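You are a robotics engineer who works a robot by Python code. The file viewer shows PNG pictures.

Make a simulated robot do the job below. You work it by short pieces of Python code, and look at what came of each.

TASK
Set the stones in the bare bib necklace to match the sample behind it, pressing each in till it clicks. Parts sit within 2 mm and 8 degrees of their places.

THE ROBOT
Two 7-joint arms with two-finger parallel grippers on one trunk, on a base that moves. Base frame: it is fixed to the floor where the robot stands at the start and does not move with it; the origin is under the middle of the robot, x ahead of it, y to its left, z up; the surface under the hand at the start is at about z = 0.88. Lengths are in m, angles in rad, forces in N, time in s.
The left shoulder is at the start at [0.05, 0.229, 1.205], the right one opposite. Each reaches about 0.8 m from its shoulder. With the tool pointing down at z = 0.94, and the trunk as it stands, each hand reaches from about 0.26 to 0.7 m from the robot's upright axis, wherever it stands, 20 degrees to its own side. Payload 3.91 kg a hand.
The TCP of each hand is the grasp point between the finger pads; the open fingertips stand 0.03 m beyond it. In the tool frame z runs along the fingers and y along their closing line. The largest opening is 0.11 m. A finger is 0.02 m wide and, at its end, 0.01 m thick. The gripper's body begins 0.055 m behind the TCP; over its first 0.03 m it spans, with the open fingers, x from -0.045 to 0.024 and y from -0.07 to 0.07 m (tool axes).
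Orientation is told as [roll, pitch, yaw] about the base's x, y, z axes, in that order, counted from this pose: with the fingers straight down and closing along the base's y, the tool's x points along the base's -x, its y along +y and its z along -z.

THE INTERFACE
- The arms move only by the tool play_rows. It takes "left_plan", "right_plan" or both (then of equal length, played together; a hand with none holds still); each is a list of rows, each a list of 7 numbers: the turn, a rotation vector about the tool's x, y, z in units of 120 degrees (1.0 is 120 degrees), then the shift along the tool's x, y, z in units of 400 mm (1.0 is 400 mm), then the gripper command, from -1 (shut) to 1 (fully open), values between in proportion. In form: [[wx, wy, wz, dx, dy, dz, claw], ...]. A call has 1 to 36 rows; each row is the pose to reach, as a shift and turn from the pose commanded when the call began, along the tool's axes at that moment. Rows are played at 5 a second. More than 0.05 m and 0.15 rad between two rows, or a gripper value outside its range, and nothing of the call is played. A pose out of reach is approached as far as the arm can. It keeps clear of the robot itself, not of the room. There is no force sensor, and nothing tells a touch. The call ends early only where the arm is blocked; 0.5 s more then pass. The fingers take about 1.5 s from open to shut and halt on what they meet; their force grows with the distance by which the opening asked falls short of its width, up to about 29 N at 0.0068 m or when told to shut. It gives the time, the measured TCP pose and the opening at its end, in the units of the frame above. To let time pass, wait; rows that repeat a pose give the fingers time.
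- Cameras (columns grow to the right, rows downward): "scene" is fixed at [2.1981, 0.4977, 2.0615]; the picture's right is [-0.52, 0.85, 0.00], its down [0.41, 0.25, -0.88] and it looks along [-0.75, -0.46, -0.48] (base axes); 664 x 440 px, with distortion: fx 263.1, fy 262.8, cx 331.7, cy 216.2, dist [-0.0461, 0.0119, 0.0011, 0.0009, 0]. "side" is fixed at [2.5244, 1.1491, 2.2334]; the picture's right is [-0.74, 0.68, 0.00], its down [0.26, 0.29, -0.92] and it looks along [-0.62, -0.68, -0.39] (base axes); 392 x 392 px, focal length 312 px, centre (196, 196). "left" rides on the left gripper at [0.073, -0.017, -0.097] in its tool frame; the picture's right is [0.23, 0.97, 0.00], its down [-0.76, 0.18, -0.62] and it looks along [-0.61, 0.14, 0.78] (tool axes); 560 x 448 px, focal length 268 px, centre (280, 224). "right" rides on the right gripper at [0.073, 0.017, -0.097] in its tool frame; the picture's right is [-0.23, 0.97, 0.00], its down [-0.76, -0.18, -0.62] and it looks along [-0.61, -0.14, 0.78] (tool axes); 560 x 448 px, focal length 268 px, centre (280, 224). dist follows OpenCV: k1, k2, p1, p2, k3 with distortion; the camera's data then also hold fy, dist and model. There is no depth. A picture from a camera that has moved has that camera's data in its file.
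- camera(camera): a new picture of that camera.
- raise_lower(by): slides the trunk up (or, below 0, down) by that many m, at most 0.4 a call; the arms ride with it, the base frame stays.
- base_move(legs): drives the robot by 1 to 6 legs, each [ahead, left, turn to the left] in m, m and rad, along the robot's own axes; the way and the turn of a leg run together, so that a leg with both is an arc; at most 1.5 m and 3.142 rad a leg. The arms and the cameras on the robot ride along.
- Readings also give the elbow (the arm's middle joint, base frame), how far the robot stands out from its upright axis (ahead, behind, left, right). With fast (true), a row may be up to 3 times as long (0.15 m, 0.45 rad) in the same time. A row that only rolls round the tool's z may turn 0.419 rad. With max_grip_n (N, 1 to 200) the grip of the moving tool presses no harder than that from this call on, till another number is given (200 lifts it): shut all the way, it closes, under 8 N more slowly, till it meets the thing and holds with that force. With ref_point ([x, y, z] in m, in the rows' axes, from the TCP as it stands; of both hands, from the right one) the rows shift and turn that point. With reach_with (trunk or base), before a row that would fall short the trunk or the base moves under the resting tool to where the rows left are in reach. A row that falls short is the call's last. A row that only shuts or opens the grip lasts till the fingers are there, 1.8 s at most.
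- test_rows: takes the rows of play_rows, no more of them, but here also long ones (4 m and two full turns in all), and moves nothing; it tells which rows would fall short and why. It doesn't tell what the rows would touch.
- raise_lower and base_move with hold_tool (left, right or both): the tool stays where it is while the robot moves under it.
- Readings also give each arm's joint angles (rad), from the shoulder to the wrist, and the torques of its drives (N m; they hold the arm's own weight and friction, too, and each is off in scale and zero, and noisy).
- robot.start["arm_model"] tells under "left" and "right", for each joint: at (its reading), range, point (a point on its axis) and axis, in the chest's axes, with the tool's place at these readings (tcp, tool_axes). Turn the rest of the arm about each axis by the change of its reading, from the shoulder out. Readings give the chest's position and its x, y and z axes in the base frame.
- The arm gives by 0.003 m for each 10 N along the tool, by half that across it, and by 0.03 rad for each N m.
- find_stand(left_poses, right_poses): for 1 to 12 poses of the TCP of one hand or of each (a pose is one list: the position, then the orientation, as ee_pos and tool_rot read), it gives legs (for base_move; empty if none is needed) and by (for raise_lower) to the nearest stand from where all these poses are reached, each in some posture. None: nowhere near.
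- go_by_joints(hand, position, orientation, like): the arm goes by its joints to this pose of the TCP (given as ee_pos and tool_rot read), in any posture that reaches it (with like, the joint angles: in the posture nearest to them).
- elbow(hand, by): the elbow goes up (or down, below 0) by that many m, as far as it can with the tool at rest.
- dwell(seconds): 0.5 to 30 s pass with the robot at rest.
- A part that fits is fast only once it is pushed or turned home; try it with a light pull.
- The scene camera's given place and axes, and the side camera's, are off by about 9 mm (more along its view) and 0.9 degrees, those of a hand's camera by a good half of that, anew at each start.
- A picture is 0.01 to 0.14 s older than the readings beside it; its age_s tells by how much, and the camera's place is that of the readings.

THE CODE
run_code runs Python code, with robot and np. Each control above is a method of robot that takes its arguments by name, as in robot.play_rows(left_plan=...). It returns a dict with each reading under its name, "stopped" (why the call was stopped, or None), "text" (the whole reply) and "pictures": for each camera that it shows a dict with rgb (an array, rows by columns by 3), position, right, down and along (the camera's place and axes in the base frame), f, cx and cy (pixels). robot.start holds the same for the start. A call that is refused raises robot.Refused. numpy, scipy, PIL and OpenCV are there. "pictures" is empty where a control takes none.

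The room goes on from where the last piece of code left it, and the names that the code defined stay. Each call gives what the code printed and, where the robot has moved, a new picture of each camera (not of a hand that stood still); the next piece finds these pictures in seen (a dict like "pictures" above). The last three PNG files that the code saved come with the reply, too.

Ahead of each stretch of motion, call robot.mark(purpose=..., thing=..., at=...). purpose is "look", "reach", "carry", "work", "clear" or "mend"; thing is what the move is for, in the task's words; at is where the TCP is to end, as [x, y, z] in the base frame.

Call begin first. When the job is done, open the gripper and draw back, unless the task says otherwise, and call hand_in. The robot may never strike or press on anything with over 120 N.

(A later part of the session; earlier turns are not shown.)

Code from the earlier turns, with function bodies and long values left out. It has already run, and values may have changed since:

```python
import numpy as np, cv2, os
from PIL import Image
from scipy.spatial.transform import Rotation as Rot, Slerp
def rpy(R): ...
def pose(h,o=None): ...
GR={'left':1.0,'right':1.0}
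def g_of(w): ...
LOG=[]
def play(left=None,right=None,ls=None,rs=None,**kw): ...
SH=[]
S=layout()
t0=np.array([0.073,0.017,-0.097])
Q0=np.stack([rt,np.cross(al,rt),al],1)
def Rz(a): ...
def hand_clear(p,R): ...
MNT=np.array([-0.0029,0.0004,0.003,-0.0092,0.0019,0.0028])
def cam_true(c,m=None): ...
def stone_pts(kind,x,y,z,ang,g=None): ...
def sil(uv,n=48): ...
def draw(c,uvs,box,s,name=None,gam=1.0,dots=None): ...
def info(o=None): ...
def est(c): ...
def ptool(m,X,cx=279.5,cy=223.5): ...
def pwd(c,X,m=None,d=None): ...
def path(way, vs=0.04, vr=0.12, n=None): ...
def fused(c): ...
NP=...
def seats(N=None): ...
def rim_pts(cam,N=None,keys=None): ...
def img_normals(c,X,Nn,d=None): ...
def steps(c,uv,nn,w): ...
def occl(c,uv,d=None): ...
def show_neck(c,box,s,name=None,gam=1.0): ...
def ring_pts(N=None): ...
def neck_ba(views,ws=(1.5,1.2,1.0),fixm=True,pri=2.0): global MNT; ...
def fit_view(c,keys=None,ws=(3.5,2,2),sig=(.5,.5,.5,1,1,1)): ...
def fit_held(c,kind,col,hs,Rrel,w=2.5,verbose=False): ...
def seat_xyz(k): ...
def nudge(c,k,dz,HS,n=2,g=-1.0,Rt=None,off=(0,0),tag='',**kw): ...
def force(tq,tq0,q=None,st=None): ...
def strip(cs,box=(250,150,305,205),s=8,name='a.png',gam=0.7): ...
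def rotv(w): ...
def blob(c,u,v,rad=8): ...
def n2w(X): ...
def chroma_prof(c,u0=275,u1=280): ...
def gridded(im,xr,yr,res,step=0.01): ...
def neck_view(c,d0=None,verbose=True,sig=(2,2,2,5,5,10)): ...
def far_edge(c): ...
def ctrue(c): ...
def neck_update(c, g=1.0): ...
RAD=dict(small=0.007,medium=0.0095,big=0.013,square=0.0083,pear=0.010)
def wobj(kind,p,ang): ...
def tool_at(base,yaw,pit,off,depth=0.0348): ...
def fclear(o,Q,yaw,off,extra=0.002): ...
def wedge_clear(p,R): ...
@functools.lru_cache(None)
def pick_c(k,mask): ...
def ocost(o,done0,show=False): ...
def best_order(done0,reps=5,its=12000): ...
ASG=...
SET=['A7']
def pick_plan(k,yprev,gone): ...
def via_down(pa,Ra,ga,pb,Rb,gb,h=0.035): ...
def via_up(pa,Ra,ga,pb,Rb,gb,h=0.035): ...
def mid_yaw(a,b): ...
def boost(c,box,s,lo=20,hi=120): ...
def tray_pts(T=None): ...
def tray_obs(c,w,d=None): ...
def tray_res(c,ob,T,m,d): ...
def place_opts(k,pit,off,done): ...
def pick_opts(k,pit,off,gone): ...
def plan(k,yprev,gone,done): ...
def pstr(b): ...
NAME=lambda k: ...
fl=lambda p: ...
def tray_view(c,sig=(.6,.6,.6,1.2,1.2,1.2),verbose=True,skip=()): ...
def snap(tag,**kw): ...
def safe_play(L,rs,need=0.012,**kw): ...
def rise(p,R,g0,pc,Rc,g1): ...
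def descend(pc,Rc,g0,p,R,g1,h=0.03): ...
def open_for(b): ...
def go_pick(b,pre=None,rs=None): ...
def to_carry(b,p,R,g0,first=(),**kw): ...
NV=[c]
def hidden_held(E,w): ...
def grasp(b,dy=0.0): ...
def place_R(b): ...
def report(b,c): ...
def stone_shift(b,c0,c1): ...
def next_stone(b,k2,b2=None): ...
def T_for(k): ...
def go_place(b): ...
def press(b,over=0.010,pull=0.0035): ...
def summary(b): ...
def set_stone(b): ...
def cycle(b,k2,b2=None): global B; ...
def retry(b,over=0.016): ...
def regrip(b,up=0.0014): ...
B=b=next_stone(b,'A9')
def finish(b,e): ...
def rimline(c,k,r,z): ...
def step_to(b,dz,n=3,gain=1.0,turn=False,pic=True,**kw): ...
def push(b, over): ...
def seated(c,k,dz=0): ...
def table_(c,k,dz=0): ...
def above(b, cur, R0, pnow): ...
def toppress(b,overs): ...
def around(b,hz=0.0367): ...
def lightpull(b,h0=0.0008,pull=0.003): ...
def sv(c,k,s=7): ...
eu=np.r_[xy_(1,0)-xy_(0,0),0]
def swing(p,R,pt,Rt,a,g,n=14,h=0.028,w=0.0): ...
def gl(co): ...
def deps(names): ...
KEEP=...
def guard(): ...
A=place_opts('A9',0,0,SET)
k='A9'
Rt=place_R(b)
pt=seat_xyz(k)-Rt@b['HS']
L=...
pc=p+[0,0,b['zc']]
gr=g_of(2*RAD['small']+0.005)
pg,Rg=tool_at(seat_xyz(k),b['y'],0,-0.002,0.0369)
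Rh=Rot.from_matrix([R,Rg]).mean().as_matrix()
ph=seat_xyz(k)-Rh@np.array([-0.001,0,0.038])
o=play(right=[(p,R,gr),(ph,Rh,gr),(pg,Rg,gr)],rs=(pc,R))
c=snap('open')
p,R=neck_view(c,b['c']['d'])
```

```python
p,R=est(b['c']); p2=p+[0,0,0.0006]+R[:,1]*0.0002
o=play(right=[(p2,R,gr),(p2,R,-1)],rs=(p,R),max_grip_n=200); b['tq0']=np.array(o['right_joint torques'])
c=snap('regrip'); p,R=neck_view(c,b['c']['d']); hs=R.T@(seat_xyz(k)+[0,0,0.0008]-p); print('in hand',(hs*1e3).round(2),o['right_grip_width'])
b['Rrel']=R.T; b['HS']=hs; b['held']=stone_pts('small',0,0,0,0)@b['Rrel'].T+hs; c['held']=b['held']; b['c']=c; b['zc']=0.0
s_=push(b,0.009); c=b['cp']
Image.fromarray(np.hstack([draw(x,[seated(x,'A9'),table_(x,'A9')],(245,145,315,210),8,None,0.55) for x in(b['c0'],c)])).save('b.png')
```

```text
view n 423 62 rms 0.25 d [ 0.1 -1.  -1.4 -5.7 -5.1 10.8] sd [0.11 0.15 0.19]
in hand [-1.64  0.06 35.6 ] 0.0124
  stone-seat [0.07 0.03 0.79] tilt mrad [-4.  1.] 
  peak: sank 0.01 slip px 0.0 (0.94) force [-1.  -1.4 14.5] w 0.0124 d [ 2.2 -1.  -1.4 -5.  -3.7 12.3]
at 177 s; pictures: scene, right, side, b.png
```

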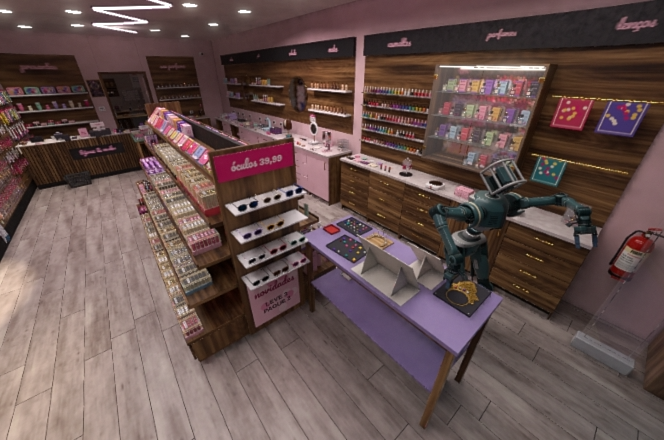

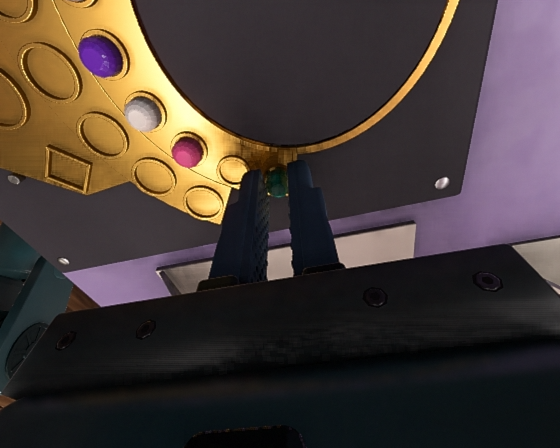

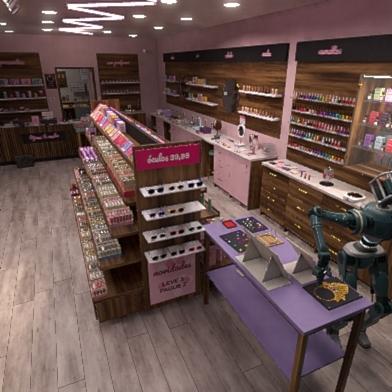

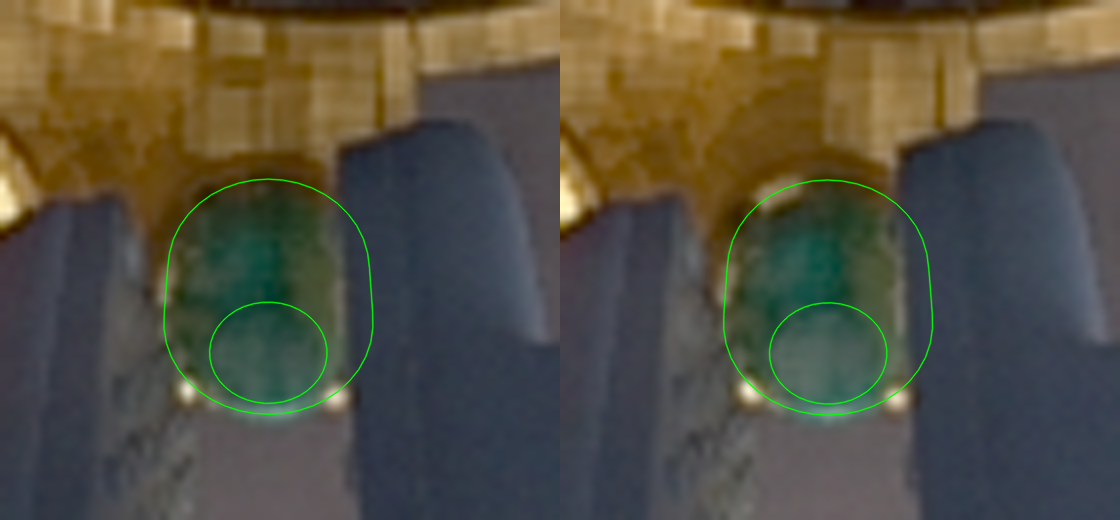

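```python
def ease_pull(b,more=None,pull=0.0035):
    k=b['k']; p,R=b['p0']; c0=b['c0']; ov=b['over']; cur=p+[0,0,-ov]
    zs=([-more,-more] if more else []); ov=more or ov; zs+=[-ov*0.55,-0.0014]
    o=play(right=[(p+[0,0,z],R,-1) for z in zs],rs=(cur,R))
    c=snap('eased',held=b['held']); p1,R=neck_view(c,c0['d'],verbose=False); NV.append(c); e1=report(b,c); s1=stone_shift(b,c0,c); f1=force(o['right_joint torques'],b['tq0'])
    left=-0.0014-(p1[2]-p[2]); print('  slip px %.1f (%.2f)'%s1,'force',f1.round(1),'still over %.1f'%(-left*1e3)); b['ce']=c; b['e_in']=e1
    o=play(right=[(p1+[0,0,z],R,-1) for z in(0.0003,-left,-left+pull/2,-left+pull)],rs=(p1,R),max_grip_n=2)
    c2_=snap('pull',held=b['held']); neck_view(c2_,c['d'],verbose=False,sig=(4,4,4,30,30,15)); e2=report(b,c2_); s2=stone_shift(b,c,c2_); b['c']=c2_
    rise_=e2[2]-e1[2]+s2[0]/0.95; dt=(c2_['d']-c['d'])[3:]*1e3
    print('  PULL: stone rose against necklace %.2f mm; slip px %.1f (%.2f)'%(rise_,*s2),'necklace tilt',dt.round(0),'force',force(o['right_joint torques'],b['tq0']).round(1),'w',o['right_grip_width'])
    b['strip']=[c0,c,c2_]; b['ok']=abs(rise_)<0.6 and e1[2]+s1[0]/0.95<1.8; print('  holds' if b['ok'] else '  DOES NOT HOLD'); return b['ok']
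ease_pull(b,0.012,0.003); summary(b)
```

```text
stone-seat [ 0.4  -0.14 -0.  ] tilt mrad [0. 3.] 
  slip px 1.4 (0.92) force [ 0.8  0.5 -1. ] still over 0.6
  stone-seat [ 0.28 -0.13  3.53] tilt mrad [1. 2.] 
  PULL: stone rose against necklace 3.53 mm; slip px 0.0 (0.96) necklace tilt [-3.  1.  2.] force [ 0.7  0.5 -1.2] w 0.0133
  DOES NOT HOLD
at 179 s; pictures: scene, side, s.png
```

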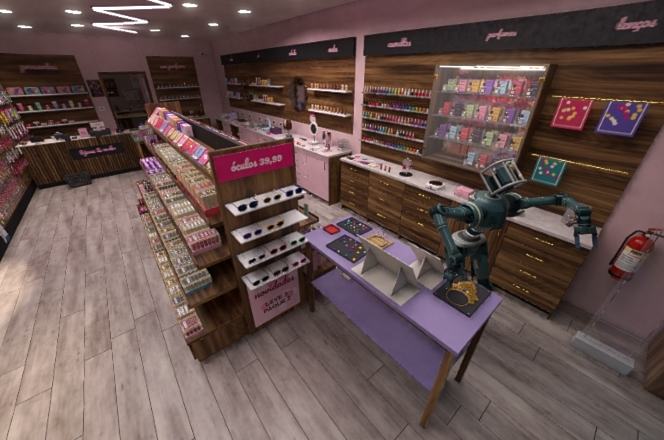

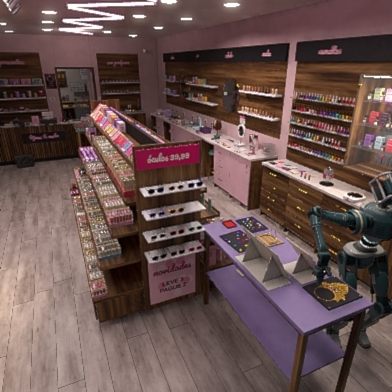

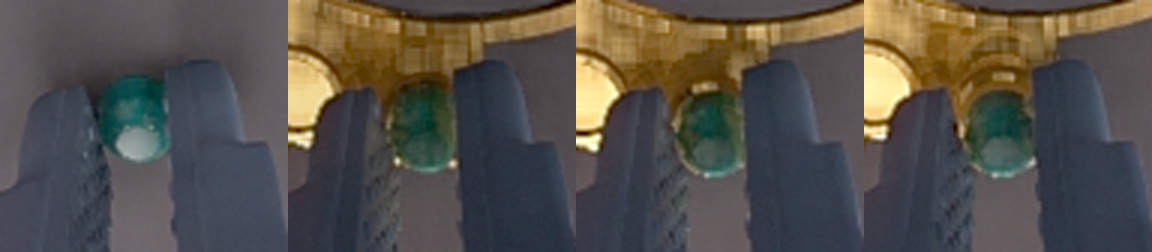

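```python
ref=None
for i,o_ in enumerate(LOG):
    if 'right_ee_pos' not in o_: continue
    pp=np.array(o_['right_ee_pos'])
    if pp[1]<0.4 or o_['t']>125: continue
    if pp[2]>0.9335 and pp[2]<0.96 and 'right_joint torques' in o_: ref=np.array(o_['right_joint torques'])
    ff=force(o_['right_joint torques'],ref,o_['right_joint angles'],np.array(o_['robot x, y, heading'])).round(1) if ref is not None and 'right_joint torques' in o_ and pp[2]<0.96 else ''
    print(i,o_['t'],pp,o_['right_grip_width'],ff)
print([(i,c['tag'],c['o'].get('t')) for i,c in enumerate(SH[:31])])
```

```text
6 18.6 [0.729  0.611  1.0976] 0.0126 
7 20.5 [0.7862 0.5332 0.9581] 0.0127 [-0. -0. -0.]
8 21.6 [0.7876 0.5297 0.9346] 0.0126 [-0. -0. -0.]
9 22.3 [0.7883 0.5301 0.9319] 0.0127 [ 0.3 -0.8  0.7]
10 23.2 [0.7865 0.5301 0.9312] 0.0127 [2.8 1.2 3.3]
11 23.9 [0.7865 0.5302 0.9309] 0.0127 [-2.7 -0.5 13. ]
12 24.6 [0.7871 0.5292 0.9294] 0.0125 [-0.8 -0.5 17.5]
13 25.2 [0.7873 0.5291 0.9292] 0.0125 [-0.3  2.1  1. ]
14 27.1 [0.7874 0.5294 0.9566] 0.0134 [-0. -0. -0.]
15 31.1 [0.7876 0.5315 0.9453] 0.0126 [-0. -0. -0.]
16 32.2 [0.787  0.5289 0.9339] 0.0126 [-0. -0. -0.]
17 33.0 [0.787  0.5289 0.9302] 0.0126 [-0.1  1.   0.2]
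18 34.0 [0.7869 0.5291 0.9298] 0.0125 [ 2.8 -1.4 13.6]
19 35.3 [0.7865 0.5288 0.9323] 0.0125 [ 0.6  0.5 -0.3]
20 36.5 [0.7882 0.5293 0.9331] 0.0125 [ 0.9  0.2 -0.9]
21 37.8 [0.7885 0.5291 0.9305] 0.0125 [ 2.1 -2.3 14.3]
22 38.7 [0.7885 0.5291 0.9305] 0.0126 [ 2.  -4.1 26.3]
23 39.6 [0.7886 0.529  0.9305] 0.0125 [ 2.7  0.7 -1.2]
24 40.9 [0.7882 0.5283 0.9308] 0.0134 [ 1.4  1.6 -4.7]
25 42.7 [0.788  0.5279 0.9666] 0.0226 
26 44.5 [0.7053 0.5825 1.1193] 0.0233 
31 59.4 [0.7045 0.5767 1.122 ] 0.0128 
32 61.3 [0.7843 0.5531 0.9421] 0.0128 [-0. -0. -0.]
33 62.2 [0.7847 0.5549 0.9328] 0.0128 [-0.3 -0.2  0.4]
34 63.1 [0.7852 0.5529 0.9303] 0.0128 [-1.3 -0.3  4. ]
35 64.6 [0.7853 0.553  0.9299] 0.0123 [0.3 0.9 0.7]
36 66.0 [0.7853 0.553  0.9305] 0.0136 [-0.1  1.4 -3.8]
37 68.6 [0.704  0.5794 1.1209] 0.0238 
42 85.0 [0.7147 0.5812 1.1167] 0.0127 
43 86.9 [0.7893 0.5784 0.936 ] 0.0127 [-0. -0. -0.]
44 87.8 [0.7894 0.5773 0.9298] 0.0127 [-0.4 -1.3  3.9]
45 89.3 [0.7894 0.5775 0.9295] 0.0124 [-0.7 -2.6  7. ]
46 90.5 [0.7886 0.5785 0.932 ] 0.0135 [-0.7  0.3 -2. ]
47 93.1 [0.7108 0.5834 1.1188] 0.0243 
52 109.2 [0.7049 0.5809 1.1187] 0.0128 
53 111.1 [0.8015 0.5986 0.9358] 0.0128 [-0. -0. -0.]
54 111.8 [0.7991 0.5989 0.9301] 0.0128 [-0.4 -0.8  3.9]
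55 113.4 [0.799  0.599  0.9301] 0.0125 [ 1.1  1.6 -3. ]
56 114.5 [0.7988 0.599  0.9336] 0.0136 [-0. -0. -0.]
57 115.7 [0.7989 0.5991 0.9359] 0.0131 [-0. -0. -0.]
58 116.6 [0.7994 0.5989 0.93  ] 0.0132 [-0.   1.7  3.1]
59 118.1 [0.8004 0.599  0.9297] 0.0124 [-0.4  1.6  2.9]
60 119.2 [0.8    0.5989 0.9313] 0.0134 [ 1.1  0.8 -1. ]
61 120.5 [0.7992 0.5979 0.9307] 0.0174 [ 1.5  1.3 -2. ]
62 121.7 [0.7996 0.5994 0.9327] 0.0126 [ 0.8  0.4 -0.2]
63 123.3 [0.7987 0.5987 0.9312] 0.0124 [1.9 0.3 0.6]
64 124.6 [0.7983 0.5984 0.934 ] 0.0135 [-0. -0. -0.]
[(0, 'sample0', None), (1, 'tray0', None), (2, 'tray1', None), (3, 'tray2', None), (4, 'tray3', None), (5, 'grip', None), (6, 'carry', None), (7, 'neck0', None), (8, 'neck1', None), (9, 'neck2', None), (10, 'A7', None), (11, 'again', None), (12, 'again', None), (13, 'A7', None), (14, 'A7', None), (15, 'A7', None), (16, 'eased', None), (17, 'pulled', None), (18, 'after', None), (19, 'mended', None), (20, 'A7', None), (21, 'A7', None), (22, 'A7', None), (23, 'A7', None), (24, 'clear', None), (25, 'press3', None), (26, 'press4', None), (27, 'eased', None), (28, 'pull', None), (29, 'free', None), (30, 'carry', None)]
at 179 s; pictures: none, as the robot has not moved
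```

```python
print([(i,c['tag']) for i,c in enumerate(SH) if i>=106])
def tile(c,k,n=34,s=5,gam=0.8):
    u=pwd(c,(seat_xyz(k)+[0,0,0.005])[None])[0]; x0,y0=int(u[0])-n,int(u[1])-n
    cc=dict(c); cc['rgb']=np.pad(c['rgb'],((80,80),(80,80),(0,0)))
    r=NP['r_'+S[k]['kind']]
    return draw(cc,[x+80 for x in(seated(c,k),table_(c,k),rimline(c,k,r+NP['wall'],NP['z']))],(x0+80,y0+80,x0+80+2*n,y0+80+2*n),s,None,gam)
Image.fromarray(np.vstack([np.hstack([tile(SH[i],kk) for kk in('A4','A5','A6','A7')]) for i in(108,109,110)])).save('s.png')
```

```text
[(106, 'lightgrip'), (107, 'pull'), (108, 'hover'), (109, 'near'), (110, 'open'), (111, 'regrip'), (112, 'peak'), (113, 'eased'), (114, 'pull')]
at 179 s; pictures: s.png
```

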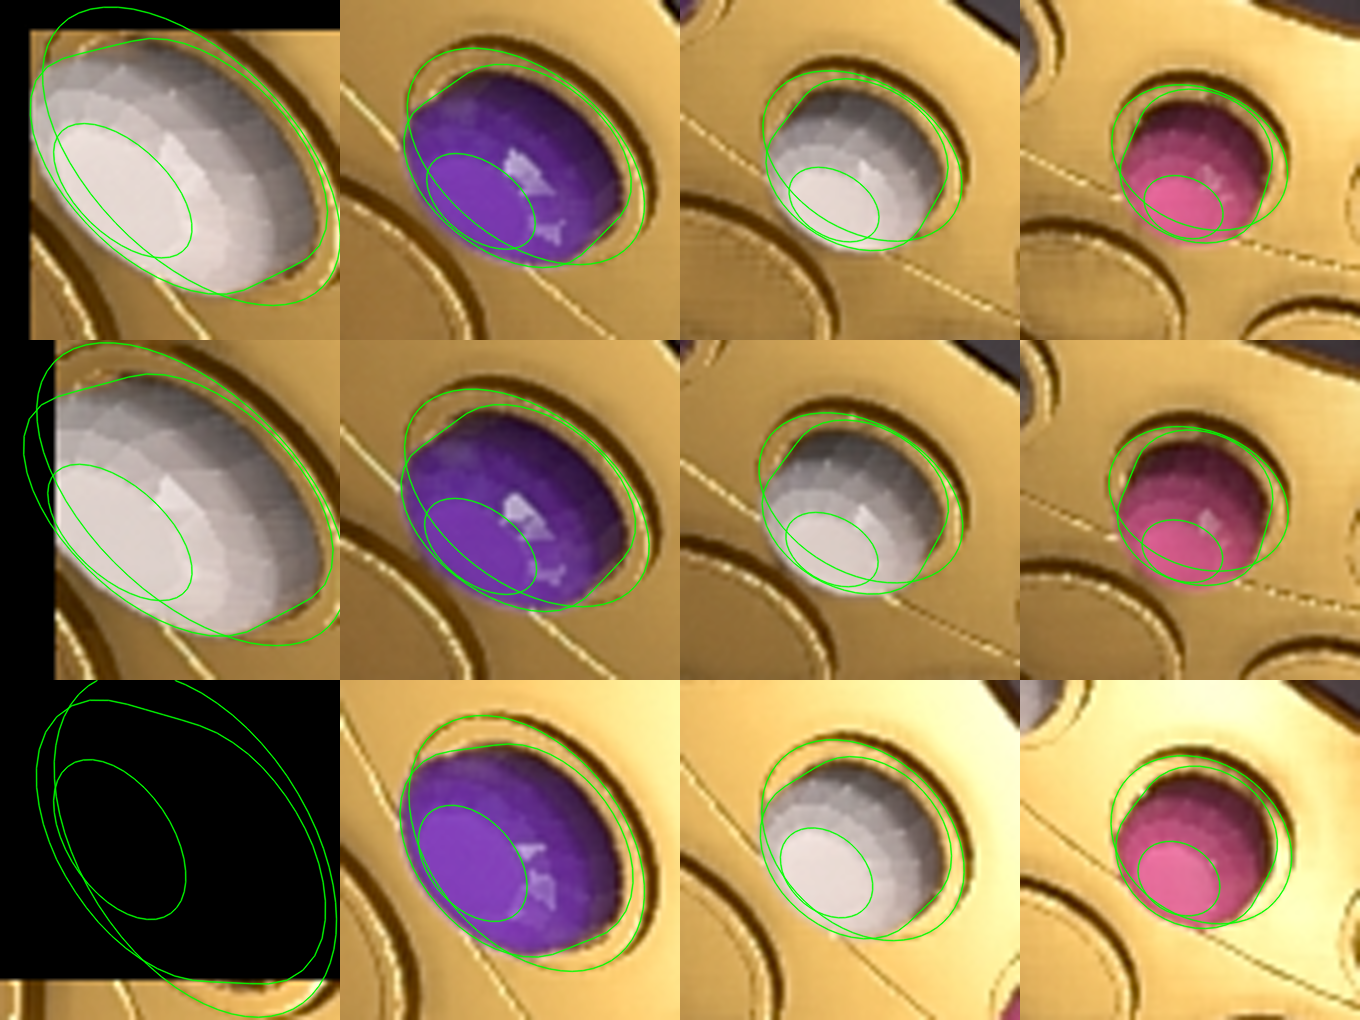

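```python
def refit(i):
    c=dict(SH[i]); neck_view(c,c.get('d'),verbose=False); return c
items=[('A6',39),('A6',40),('A5',50),('A5',51),('A4',68),('A4',69),('A4',70),('A4',71),('A9',110),('A9',111),('A9',112),('A9',113)]
RF={i:refit(i) for _,i in items}
T_=[]
for kk,i in items:
    c=RF[i]; im=tile(c,kk,23,7,0.55); im=np.ascontiguousarray(im); cv2.putText(im,'%s %s'%(kk,c['tag']),(4,16),0,0.55,(255,255,255),1); T_.append(im)
    p_,R_=est(c); print(kk,c['tag'],(R_.T@(seat_xyz(kk)-p_)*1e3).round(2))
Image.fromarray(np.vstack([np.hstack(T_[i:i+4]) for i in(0,4,8)])).save('s.png')
```

```text
A6 near [-0.85 -0.18 35.66]
A6 eased [-0.92 -0.35 35.23]
A5 near [-1.67 -0.29 35.62]
A5 eased [-1.75 -0.34 35.3 ]
A4 open [-0.26 -0.47 36.46]
A4 regrip [-0.18 -0.31 37.6 ]
A4 eased [-0.52 -0.26 36.13]
A4 pull [-0.38 -0.19 36.13]
A9 open [-1.77  0.09 36.35]
A9 regrip [-1.64  0.07 36.41]
A9 peak [-1.70e+00  1.00e-02  3.64e+01]
A9 eased [-1.64 -0.36 35.6 ]
at 179 s; pictures: s.png
```

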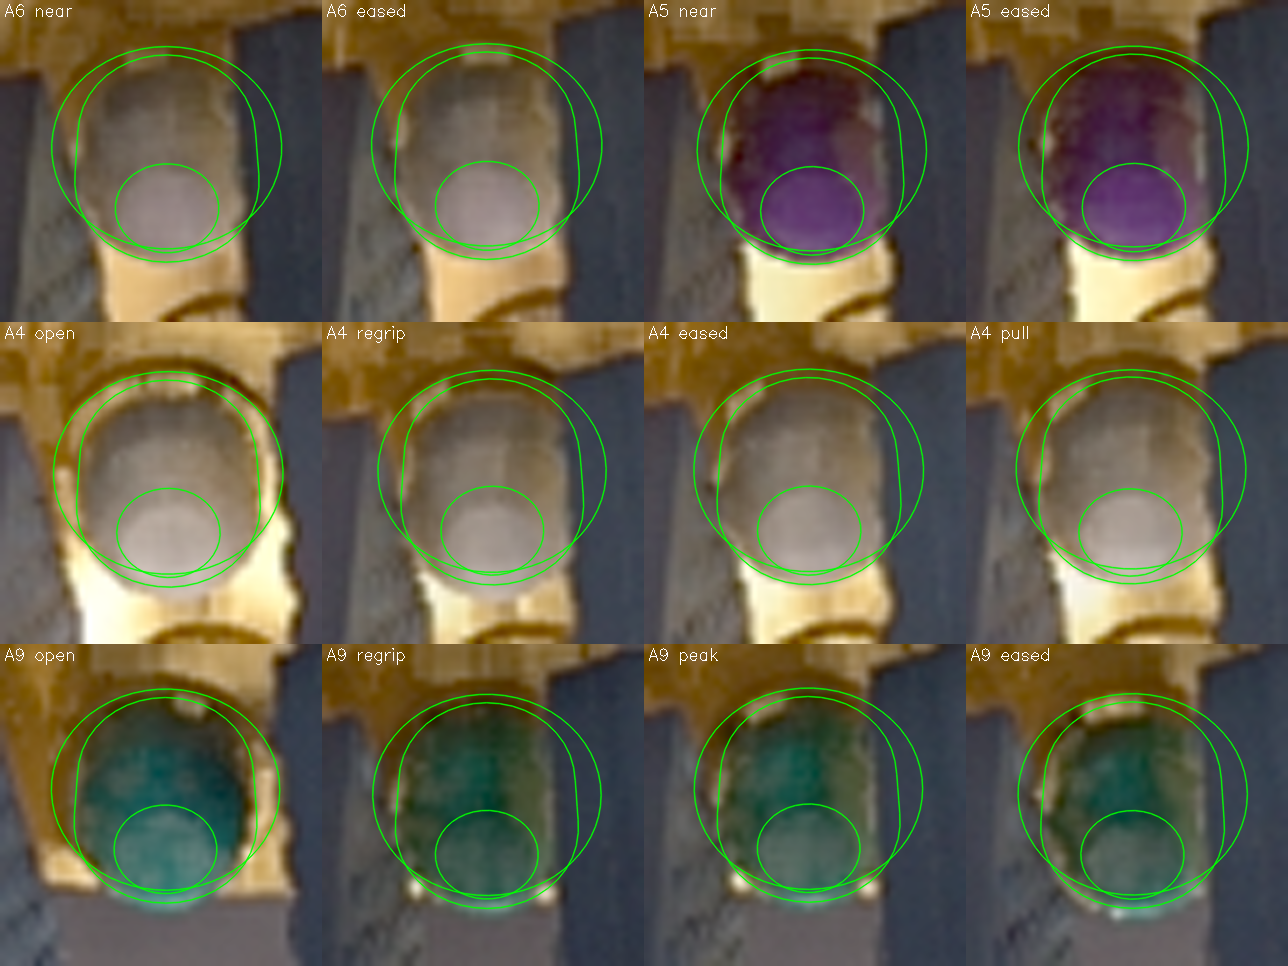

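```python
def vcam(p,R,w,held,done):
    M=R@Q0; return dict(position=p+R@t0,right=M[:,0],down=M[:,1],along=M[:,2],w=w,held=held,set=list(done),d=np.zeros(6))
def view_sd(k,yaw,pit,off,done,dz=0.005):
    kind=S[k]['kind']; p,R=tool_at(seat_xyz(k)+[0,0,dz],yaw,pit,off,0.036); hs=np.array([off,0,0.036])
    c=vcam(p,R,2*RAD[kind]-0.0013,stone_pts(kind,0,0,0,seats()[k][1])@R+hs,done); cam=cam_true(c)['position']
    X,Nn=rim_pts(cam,None,[j for j in S if j not in done]); X2,N2=ring_pts(); Js=[]; ns=[]
    for X_,N_,wt in((X,Nn,0.5),(X2,N2,0.7)):
        uv,nn,ppm=img_normals(c,X_,N_,np.zeros(6)); ok=~occl(c,uv,np.zeros(6))&(ppm>1.25)&((X_-cam)@c['along']>0.03)
        ns.append(int(ok.sum()))
        if ok.sum(): Js.append(np.stack([((pwd(c,X_[ok],None,np.eye(6)[i]*1e-4)-uv[ok])*nn[ok]).sum(1)*10*wt/0.6 for i in range(6)],1))
    J=np.vstack(Js+[np.diag(1/np.array([2,2,2,5,5,10.]))]); C=np.linalg.inv(J.T@J); l=R@hs
    G=np.c_[np.eye(3),np.cross(np.eye(3),l).T]; return np.sqrt(np.diag(G@C@G.T)),ns
print('A9',view_sd('A9',np.radians(-111),0,0,SET),'A4',view_sd('A4',np.radians(-111),0,0,SET[:3]))
for y_ in(-225,-200,-180,-160,-135,-110,-80,-50,-30,-9):
    sd_,ns_=view_sd('A1',np.radians(y_),0,-0.0016,SET); print(y_,sd_.round(2),ns_)
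```

```text
Traceback (most recent call last):
  File "code110", line 13, in <module>
    print('A9',view_sd('A9',np.radians(-111),0,0,SET),'A4',view_sd('A4',np.radians(-111),0,0,SET[:3]))
               ~~~~~~~^^^^^^^^^^^^^^^^^^^^^^^^^^^^^^^
  File "code110", line 5, in view_sd
    c=vcam(p,R,2*RAD[kind]-0.0013,stone_pts(kind,0,0,0,seats()[k][1])@R+hs,done); cam=cam_true(c)['position']
                                                                                      ~~~~~~~~^^^
  File "code15", line 17, in cam_true
    return dict(position=p+R@(t0+m[:3]),right=M[:,0],down=M[:,1],along=M[:,2],f=267.7,cx=279.5,cy=223.5,rgb=c['rgb'])
                                                                                                            ~^^^^^^^
KeyError: 'rgb'
at 179 s; pictures: none, as the robot has not moved
```

```python
def vcam(p,R,w,held,done):
    M=R@Q0; return dict(position=p+R@t0,right=M[:,0],down=M[:,1],along=M[:,2],w=w,held=held,set=list(done),d=np.zeros(6),rgb=None)
print('A9',view_sd('A9',np.radians(-111),0,0,SET),'A4',view_sd('A4',np.radians(-111),0,0,SET[:3]))
for y_ in(-225,-200,-180,-160,-135,-110,-80,-50,-30,-9):
    sd_,ns_=view_sd('A1',np.radians(y_),0,-0.0016,SET); print(y_,sd_.round(2),ns_)
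```

```text
A9 (array([0.12402839, 0.0953891 , 0.24133307]), [465, 65]) A4 (array([0.03707132, 0.0364059 , 0.09056763]), [567, 81])
-225 [0.15 0.13 0.3 ] [444, 70]
-200 [0.2  0.11 0.37] [267, 72]
-180 [0.16 0.1  0.25] [157, 67]
-160 [0.21 0.13 0.31] [54, 83]
-135 [0.23 0.12 0.28] [72, 66]
-110 [0.15 0.09 0.2 ] [191, 53]
-80 [0.09 0.1  0.24] [492, 37]
-50 [0.05 0.11 0.24] [704, 33]
-30 [0.04 0.07 0.2 ] [683, 58]
-9 [0.05 0.06 0.23] [519, 47]
at 179 s; pictures: none, as the robot has not moved
```

```python
guard()
ce=b['ce']; p_,R_=est(ce); hs=R_.T@(seat_xyz('A9')+[0,0,0.00035]-p_); hs+=[-0.0001,0,0]; hs[1]=-0.00025; print('in hand',(hs*1e3).round(2))
b['held']=b['held']-b['HS']+hs; b['HS']=hs
p,R=fused(b['c']); neck_update(ce,0.8)
b['k']=k='A1'; b['y']=np.radians(-85); ASG['A1'],ASG['A9']='tS1','tS2'; Rt=place_R(b); pt=seat_xyz(k)-Rt@b['HS']
robot.mark(purpose='mend',thing=NAME(k),at=fl(pt))
L=[(p+[0,0,0.004],R,-1)]+path([(p+[0,0,0.004],R,-1),(p+[0,0,0.022]+eu*0.025,R,-1),(pt+[0,0,0.024]-eu*0.012,Rt,-1),(pt+[0,0,0.013],Rt,-1)],vs=0.04,vr=0.12)+[(pt+[0,0,0.007],Rt,-1)]
print([int(hand_clear(x,r)*1e3) for x,r,_ in L])
o=safe_play(L,(p,R),max_grip_n=200); info(); b['tq0']=np.array(o['right_joint torques'])
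c=snap('hover',held=b['held']); neck_view(c); NV.append(c); b['c']=c; e=report(b,c)
os.remove('s.png'); show_neck(c,(130,40,430,260),4,'a.png',0.8); draw(c,[sil(ptool(MNT,b['held']))[0]],(235,135,335,225),8,'b.png',0.6);
```

```text
in hand [-1.74 -0.25 35.25]
necklace shift mm [-0.2  0.1] yaw mrad 8.5 tip [-0.7 -1.3]
[15, 36, 60, 84, 104, 122, 140, 139]
t 180.7 tcp [0.8612, 0.6313, 0.9355] rot [0.002, 0.007, -1.48] w 0.0124 q [-0.963, 2.091, 0.36, 1.401, -1.101, 0.997, -0.702] elb [0.6992, 0.429, 1.2771] sw 50 st [0.187 0.57  0.932] zc 1.2033
  view n 413 32 rms 0.18 d [-0.5 -0.1 -1.3 -4.6 -2.9 -0.3] sd [0.08 0.12 0.19]
  stone-seat [-1.43 -1.32  6.15] tilt mrad [-9.  3.]
at 181 s; pictures: scene, right, side, a.png, b.png
```

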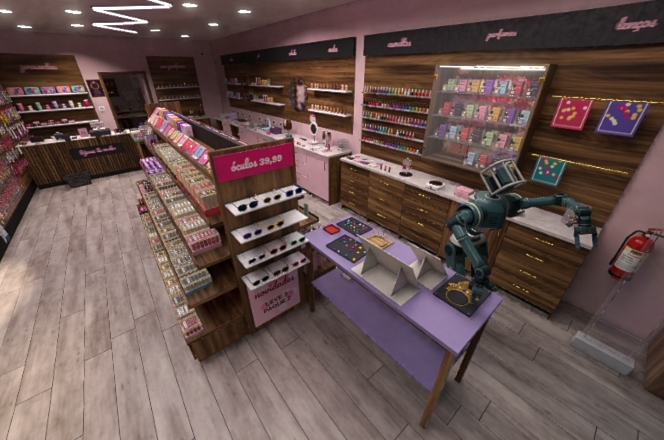

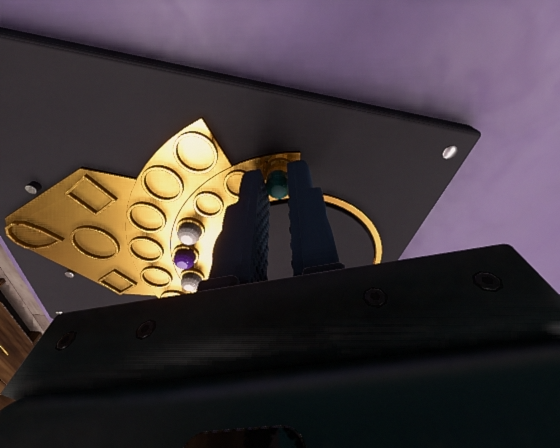

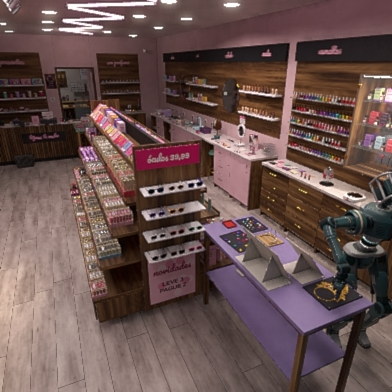

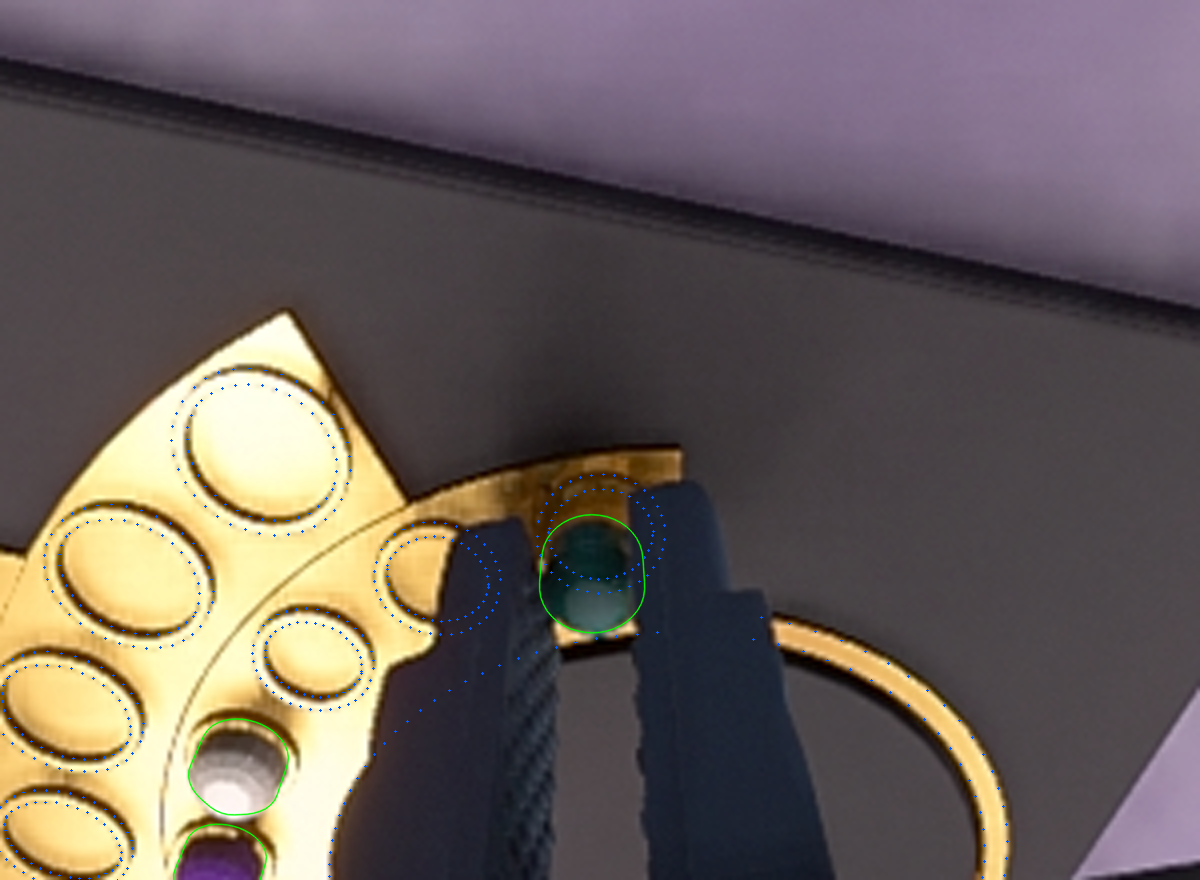

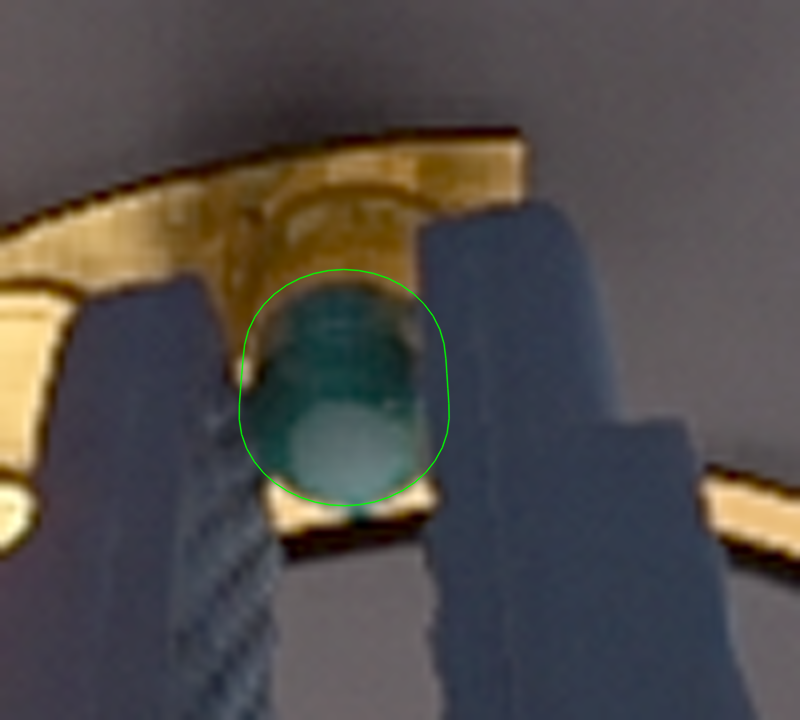

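```python
hs=np.array([-0.0021,-0.00025,0.03525]); b['held']=b['held']-b['HS']+hs; b['HS']=hs; b['c']['held']=b['held']
e=step_to(b,0.0042,gain=0.85,pic=False)
e=step_to(b,0.0015,gain=0.85,pic=False); c=b['c']
os.remove('a.png'); Image.fromarray(np.hstack([tile(c,'A1',30,8,0.55),draw(c,[],(250,152,310,212),8,None,0.55)])).save('b.png')
```

```text
view n 409 31 rms 0.18 d [-0.7 -0.3  0.3 -5.4 -1.2  0.4] sd [0.08 0.13 0.21]
  stone-seat [0.23 0.54 4.26] tilt mrad [-8.  3.] 
  force [-0. -0. -0.]
  view n 391 29 rms 0.18 d [-0.5 -0.8 -1.6 -5.1 -1.5 -2.2] sd [0.08 0.13 0.22]
  stone-seat [-0.33  0.07  2.05] tilt mrad [-9.  4.] 
  force [-0.3 -0.4  0.3]
at 183 s; pictures: scene, right, side, b.png
```

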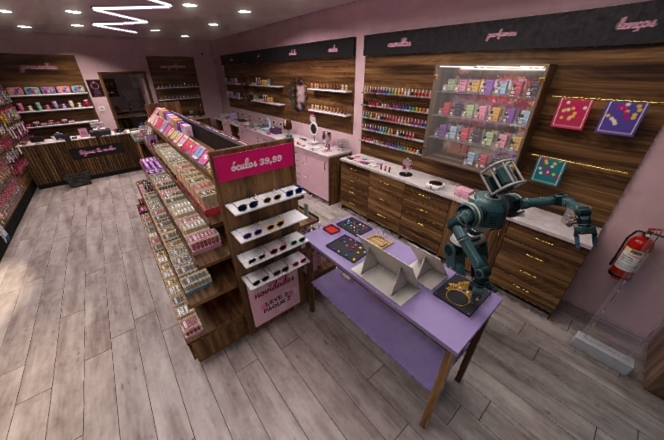

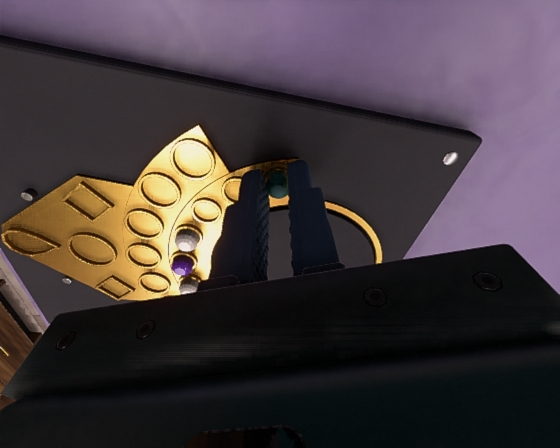

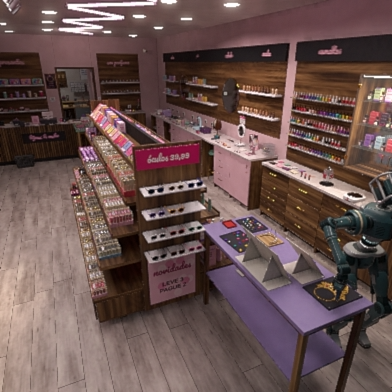

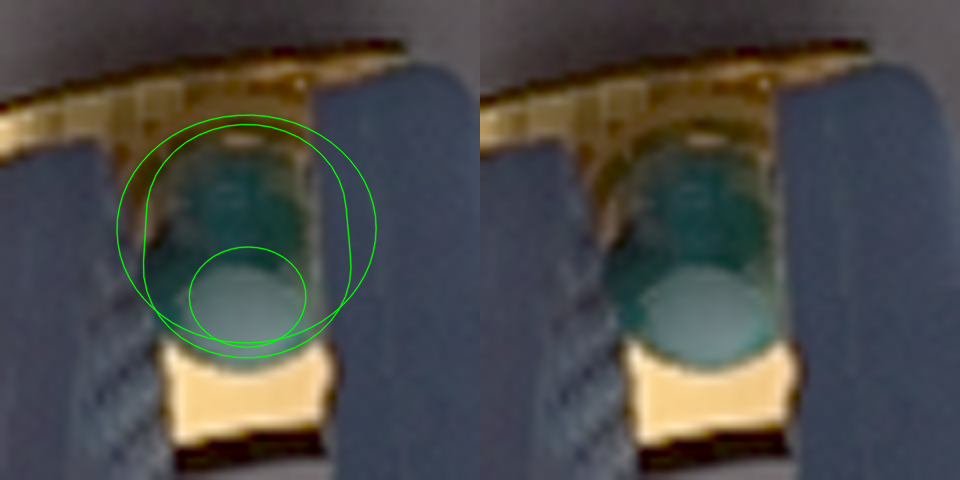

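```python
def rims(c,ks):
    U=[]
    for kk in ks:
        r=NP['r_'+S[kk]['kind']]; U+=[rimline(c,kk,r,NP['z']),rimline(c,kk,r+NP['wall'],NP['z'])]
    return U
box=(175,125,320,225)
Image.fromarray(np.vstack([np.hstack([draw(SH[i],rims(SH[i],['A1','A2','A3','B1']),box,4,None,0.6),draw(SH[i],[],box,4,None,0.6)]) for i in(-3,-2,-1)])).save('b.png')
```

```text
at 183 s; pictures: b.png
```

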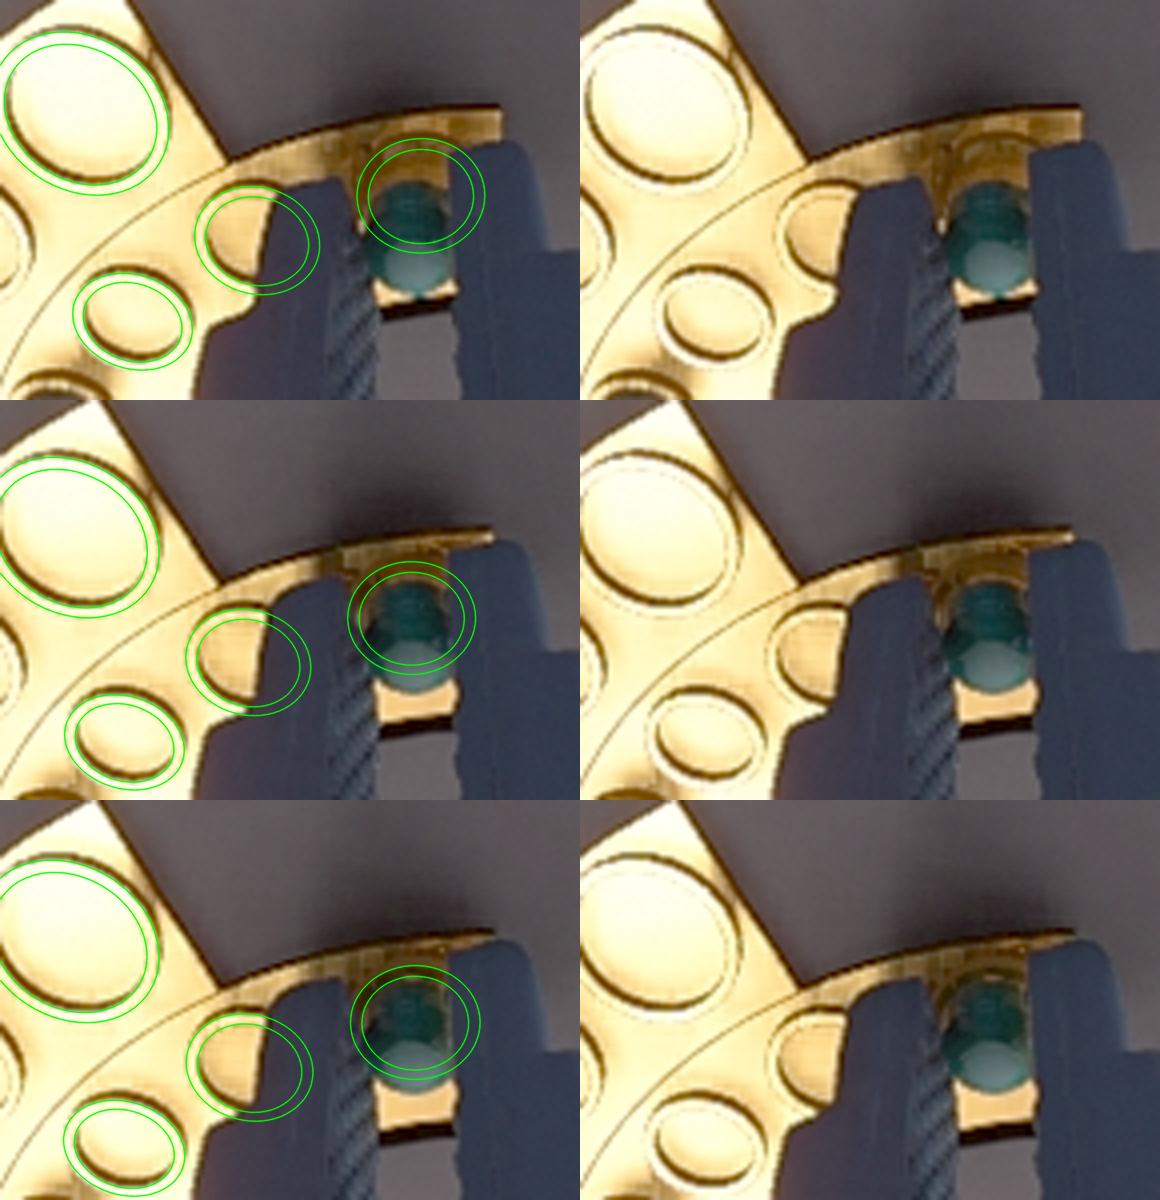

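```python
p,R=est(b['c']); pc=p+[0,0,b['zc']]; e=p+R@b['HS']-seat_xyz(k); pt=p-[e[0]*0.85,e[1]*0.85,e[2]-0.0006]; gr=g_of(2*RAD['small']+0.004)
p2=pt+[0,0,0.0022]+R[:,0]*(-0.0015)
o=play(right=[(np.r_[pt[:2],p[2]-0.0004],R,-1),(pt,R,-1)],rs=(pc,R))
c=snap('near',held=b['held']); p1,R1=neck_view(c,b['c']['d']); report(b,c); print(force(o['right_joint torques'],b['tq0']).round(1)); c1_=c
o=play(right=[(pt,R,gr),(p2,R,gr)],rs=(pt,R))
c=snap('open'); p,R=neck_view(c,c1_['d']); b['c']=c
print('seat in hand',(R.T@(seat_xyz(k)-p)*1e3).round(2),'w',o['right_grip_width'])
Image.fromarray(np.hstack([tile(c1_,'A1',28,8,0.55),tile(c,'A1',28,8,0.55),draw(c,[],(250,152,306,208),8,None,0.55)])).save('b.png')
```

```text
view n 418 29 rms 0.18 d [-1.4 -0.6  0.4 -4.2 -1.7 -0.5] sd [0.08 0.13 0.22]
  stone-seat [ 0.32 -0.36  1.21] tilt mrad [-9.  3.] 
[ 0.6  1.9 -2. ]
  view n 432 30 rms 0.19 d [-0.2 -0.5 -0.3 -5.9 -3.9 -0.3] sd [0.08 0.12 0.2 ]
seat in hand [-0.67 -1.08 38.81] w 0.0184
at 184 s; pictures: scene, right, side, b.png
```

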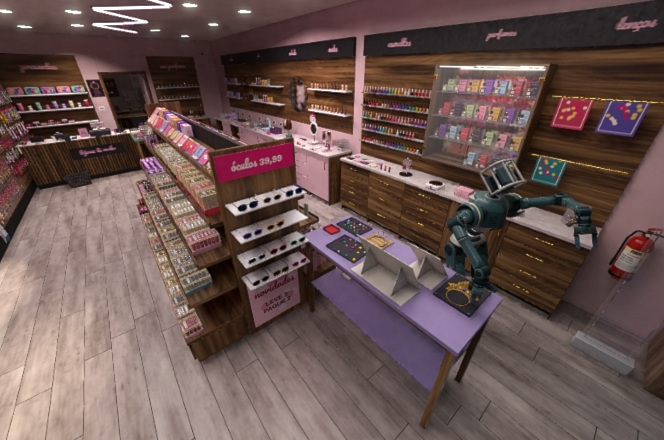

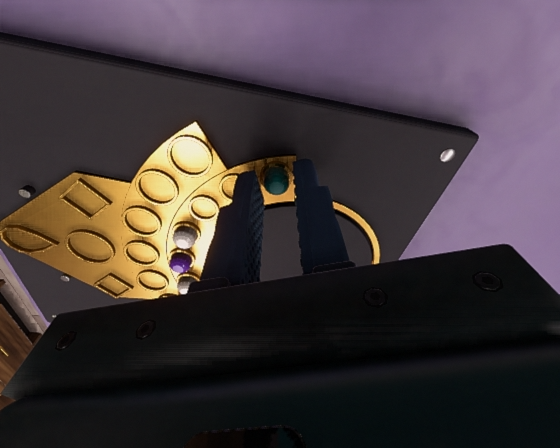

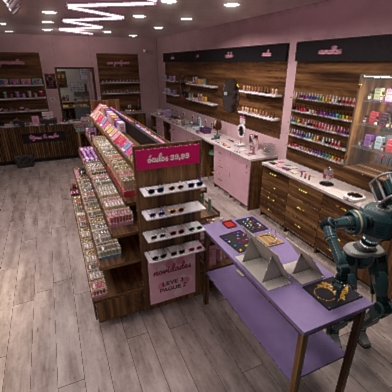

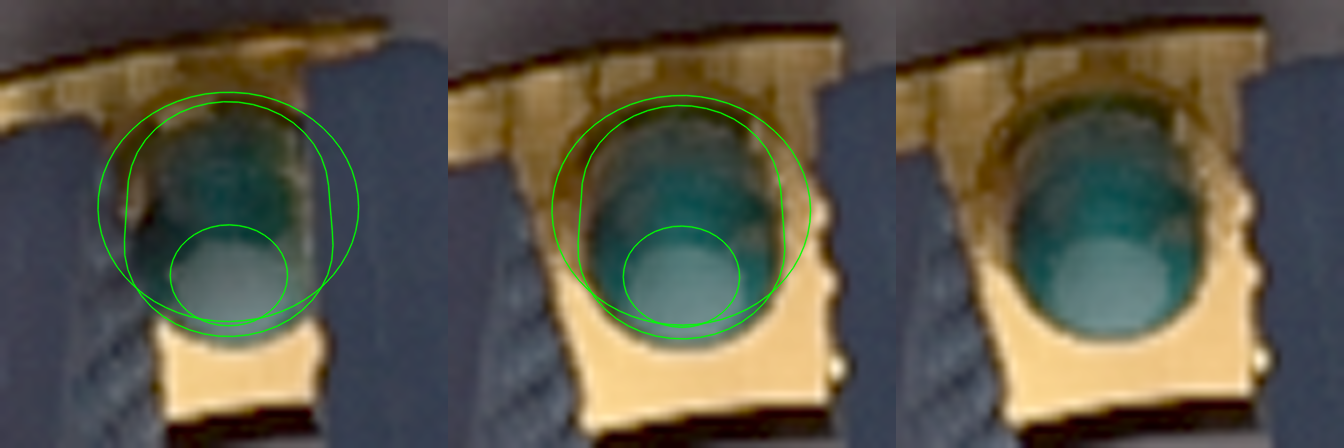

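```python
def grip_in_seat(b,h0=0.0013,hz=0.0376):
    k=b['k']; gr=GR['right']; p,R=est(b['c']); hs=R.T@(seat_xyz(k)-p); p2=p+R[:,1]*(hs[1]+0.00025)*0.85+R[:,2]*(hs[2]-hz)*0.9
    robot.mark(purpose='work',thing=NAME(k),at=fl(p2))
    o=play(right=[(p2,R,gr),(p2,R,-1)],rs=(p,R),max_grip_n=200); b['tq0']=np.array(o['right_joint torques'])
    c=snap('regrip'); p,R=neck_view(c,b['c']['d']); hs=R.T@(seat_xyz(k)+[0,0,h0]-p); print('in hand',(hs*1e3).round(2),o['right_grip_width'])
    b['Rrel']=R.T@Rz(seats()[k][1]); b['HS']=hs; b['held']=stone_pts(S[k]['kind'],0,0,0,0)@b['Rrel'].T+hs; c['held']=b['held']; b['c']=c; b['zc']=0.0
grip_in_seat(b)
s_=push(b,0.009); c=b['cp']
Image.fromarray(np.hstack([tile(x,'A1',28,8,0.55) for x in(b['c0'],c)])).save('b.png')
```

```text
view n 445 31 rms 0.19 d [-1.4 -0.7 -0.5 -4.  -1.1 -0.4] sd [0.08 0.12 0.2 ]
in hand [-0.15 -0.07 36.26] 0.0122
  stone-seat [ 0.26  0.11 -0.07] tilt mrad [-2. -0.] 
  peak: sank 1.37 slip px 0.0 (1.00) force [-0.2 -4.8 15.4] w 0.0122 d [-1.1 -0.2  0.1 -4.5 -2.1 -1.8]
at 186 s; pictures: scene, right, side, b.png
```

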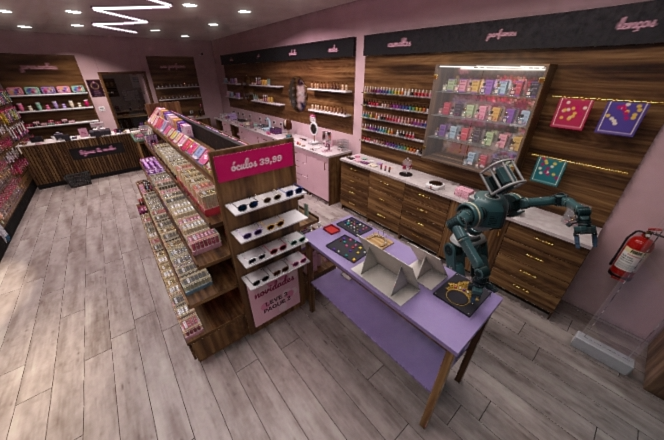

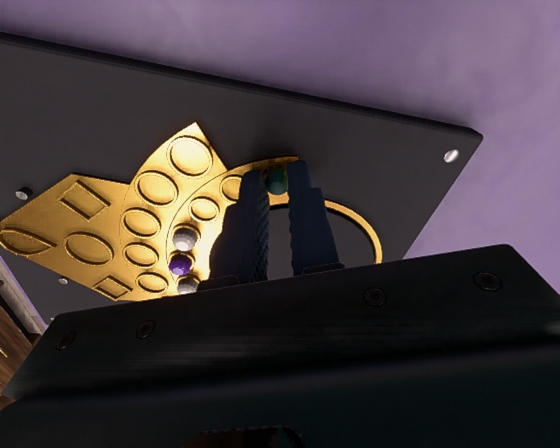

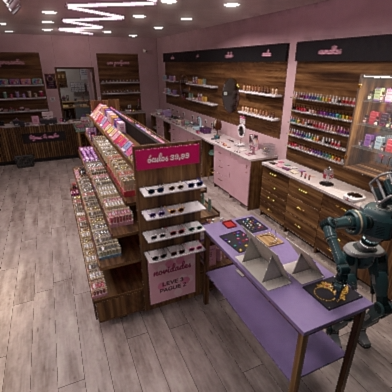

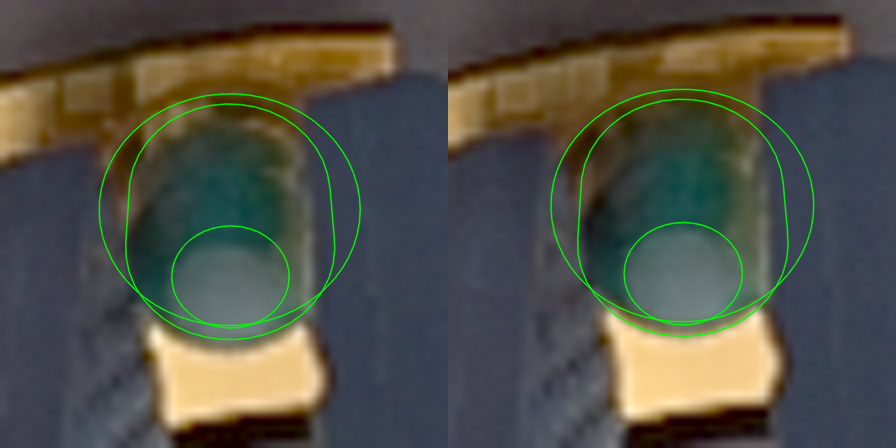

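```python
ease_pull(b,None,0.003); summary(b)
```

```text
stone-seat [ 0.22  0.08 -0.06] tilt mrad [0. 1.] 
  slip px 0.0 (1.00) force [-1.1 -0.4  1.8] still over 0.0
  stone-seat [0.08 0.02 0.04] tilt mrad [ 9. 13.] 
  PULL: stone rose against necklace 0.10 mm; slip px 0.0 (0.99) necklace tilt [-9. 10.  5.] force [-0.5 -1.1  0.6] w 0.0135
  holds
at 188 s; pictures: scene, side, s.png
```

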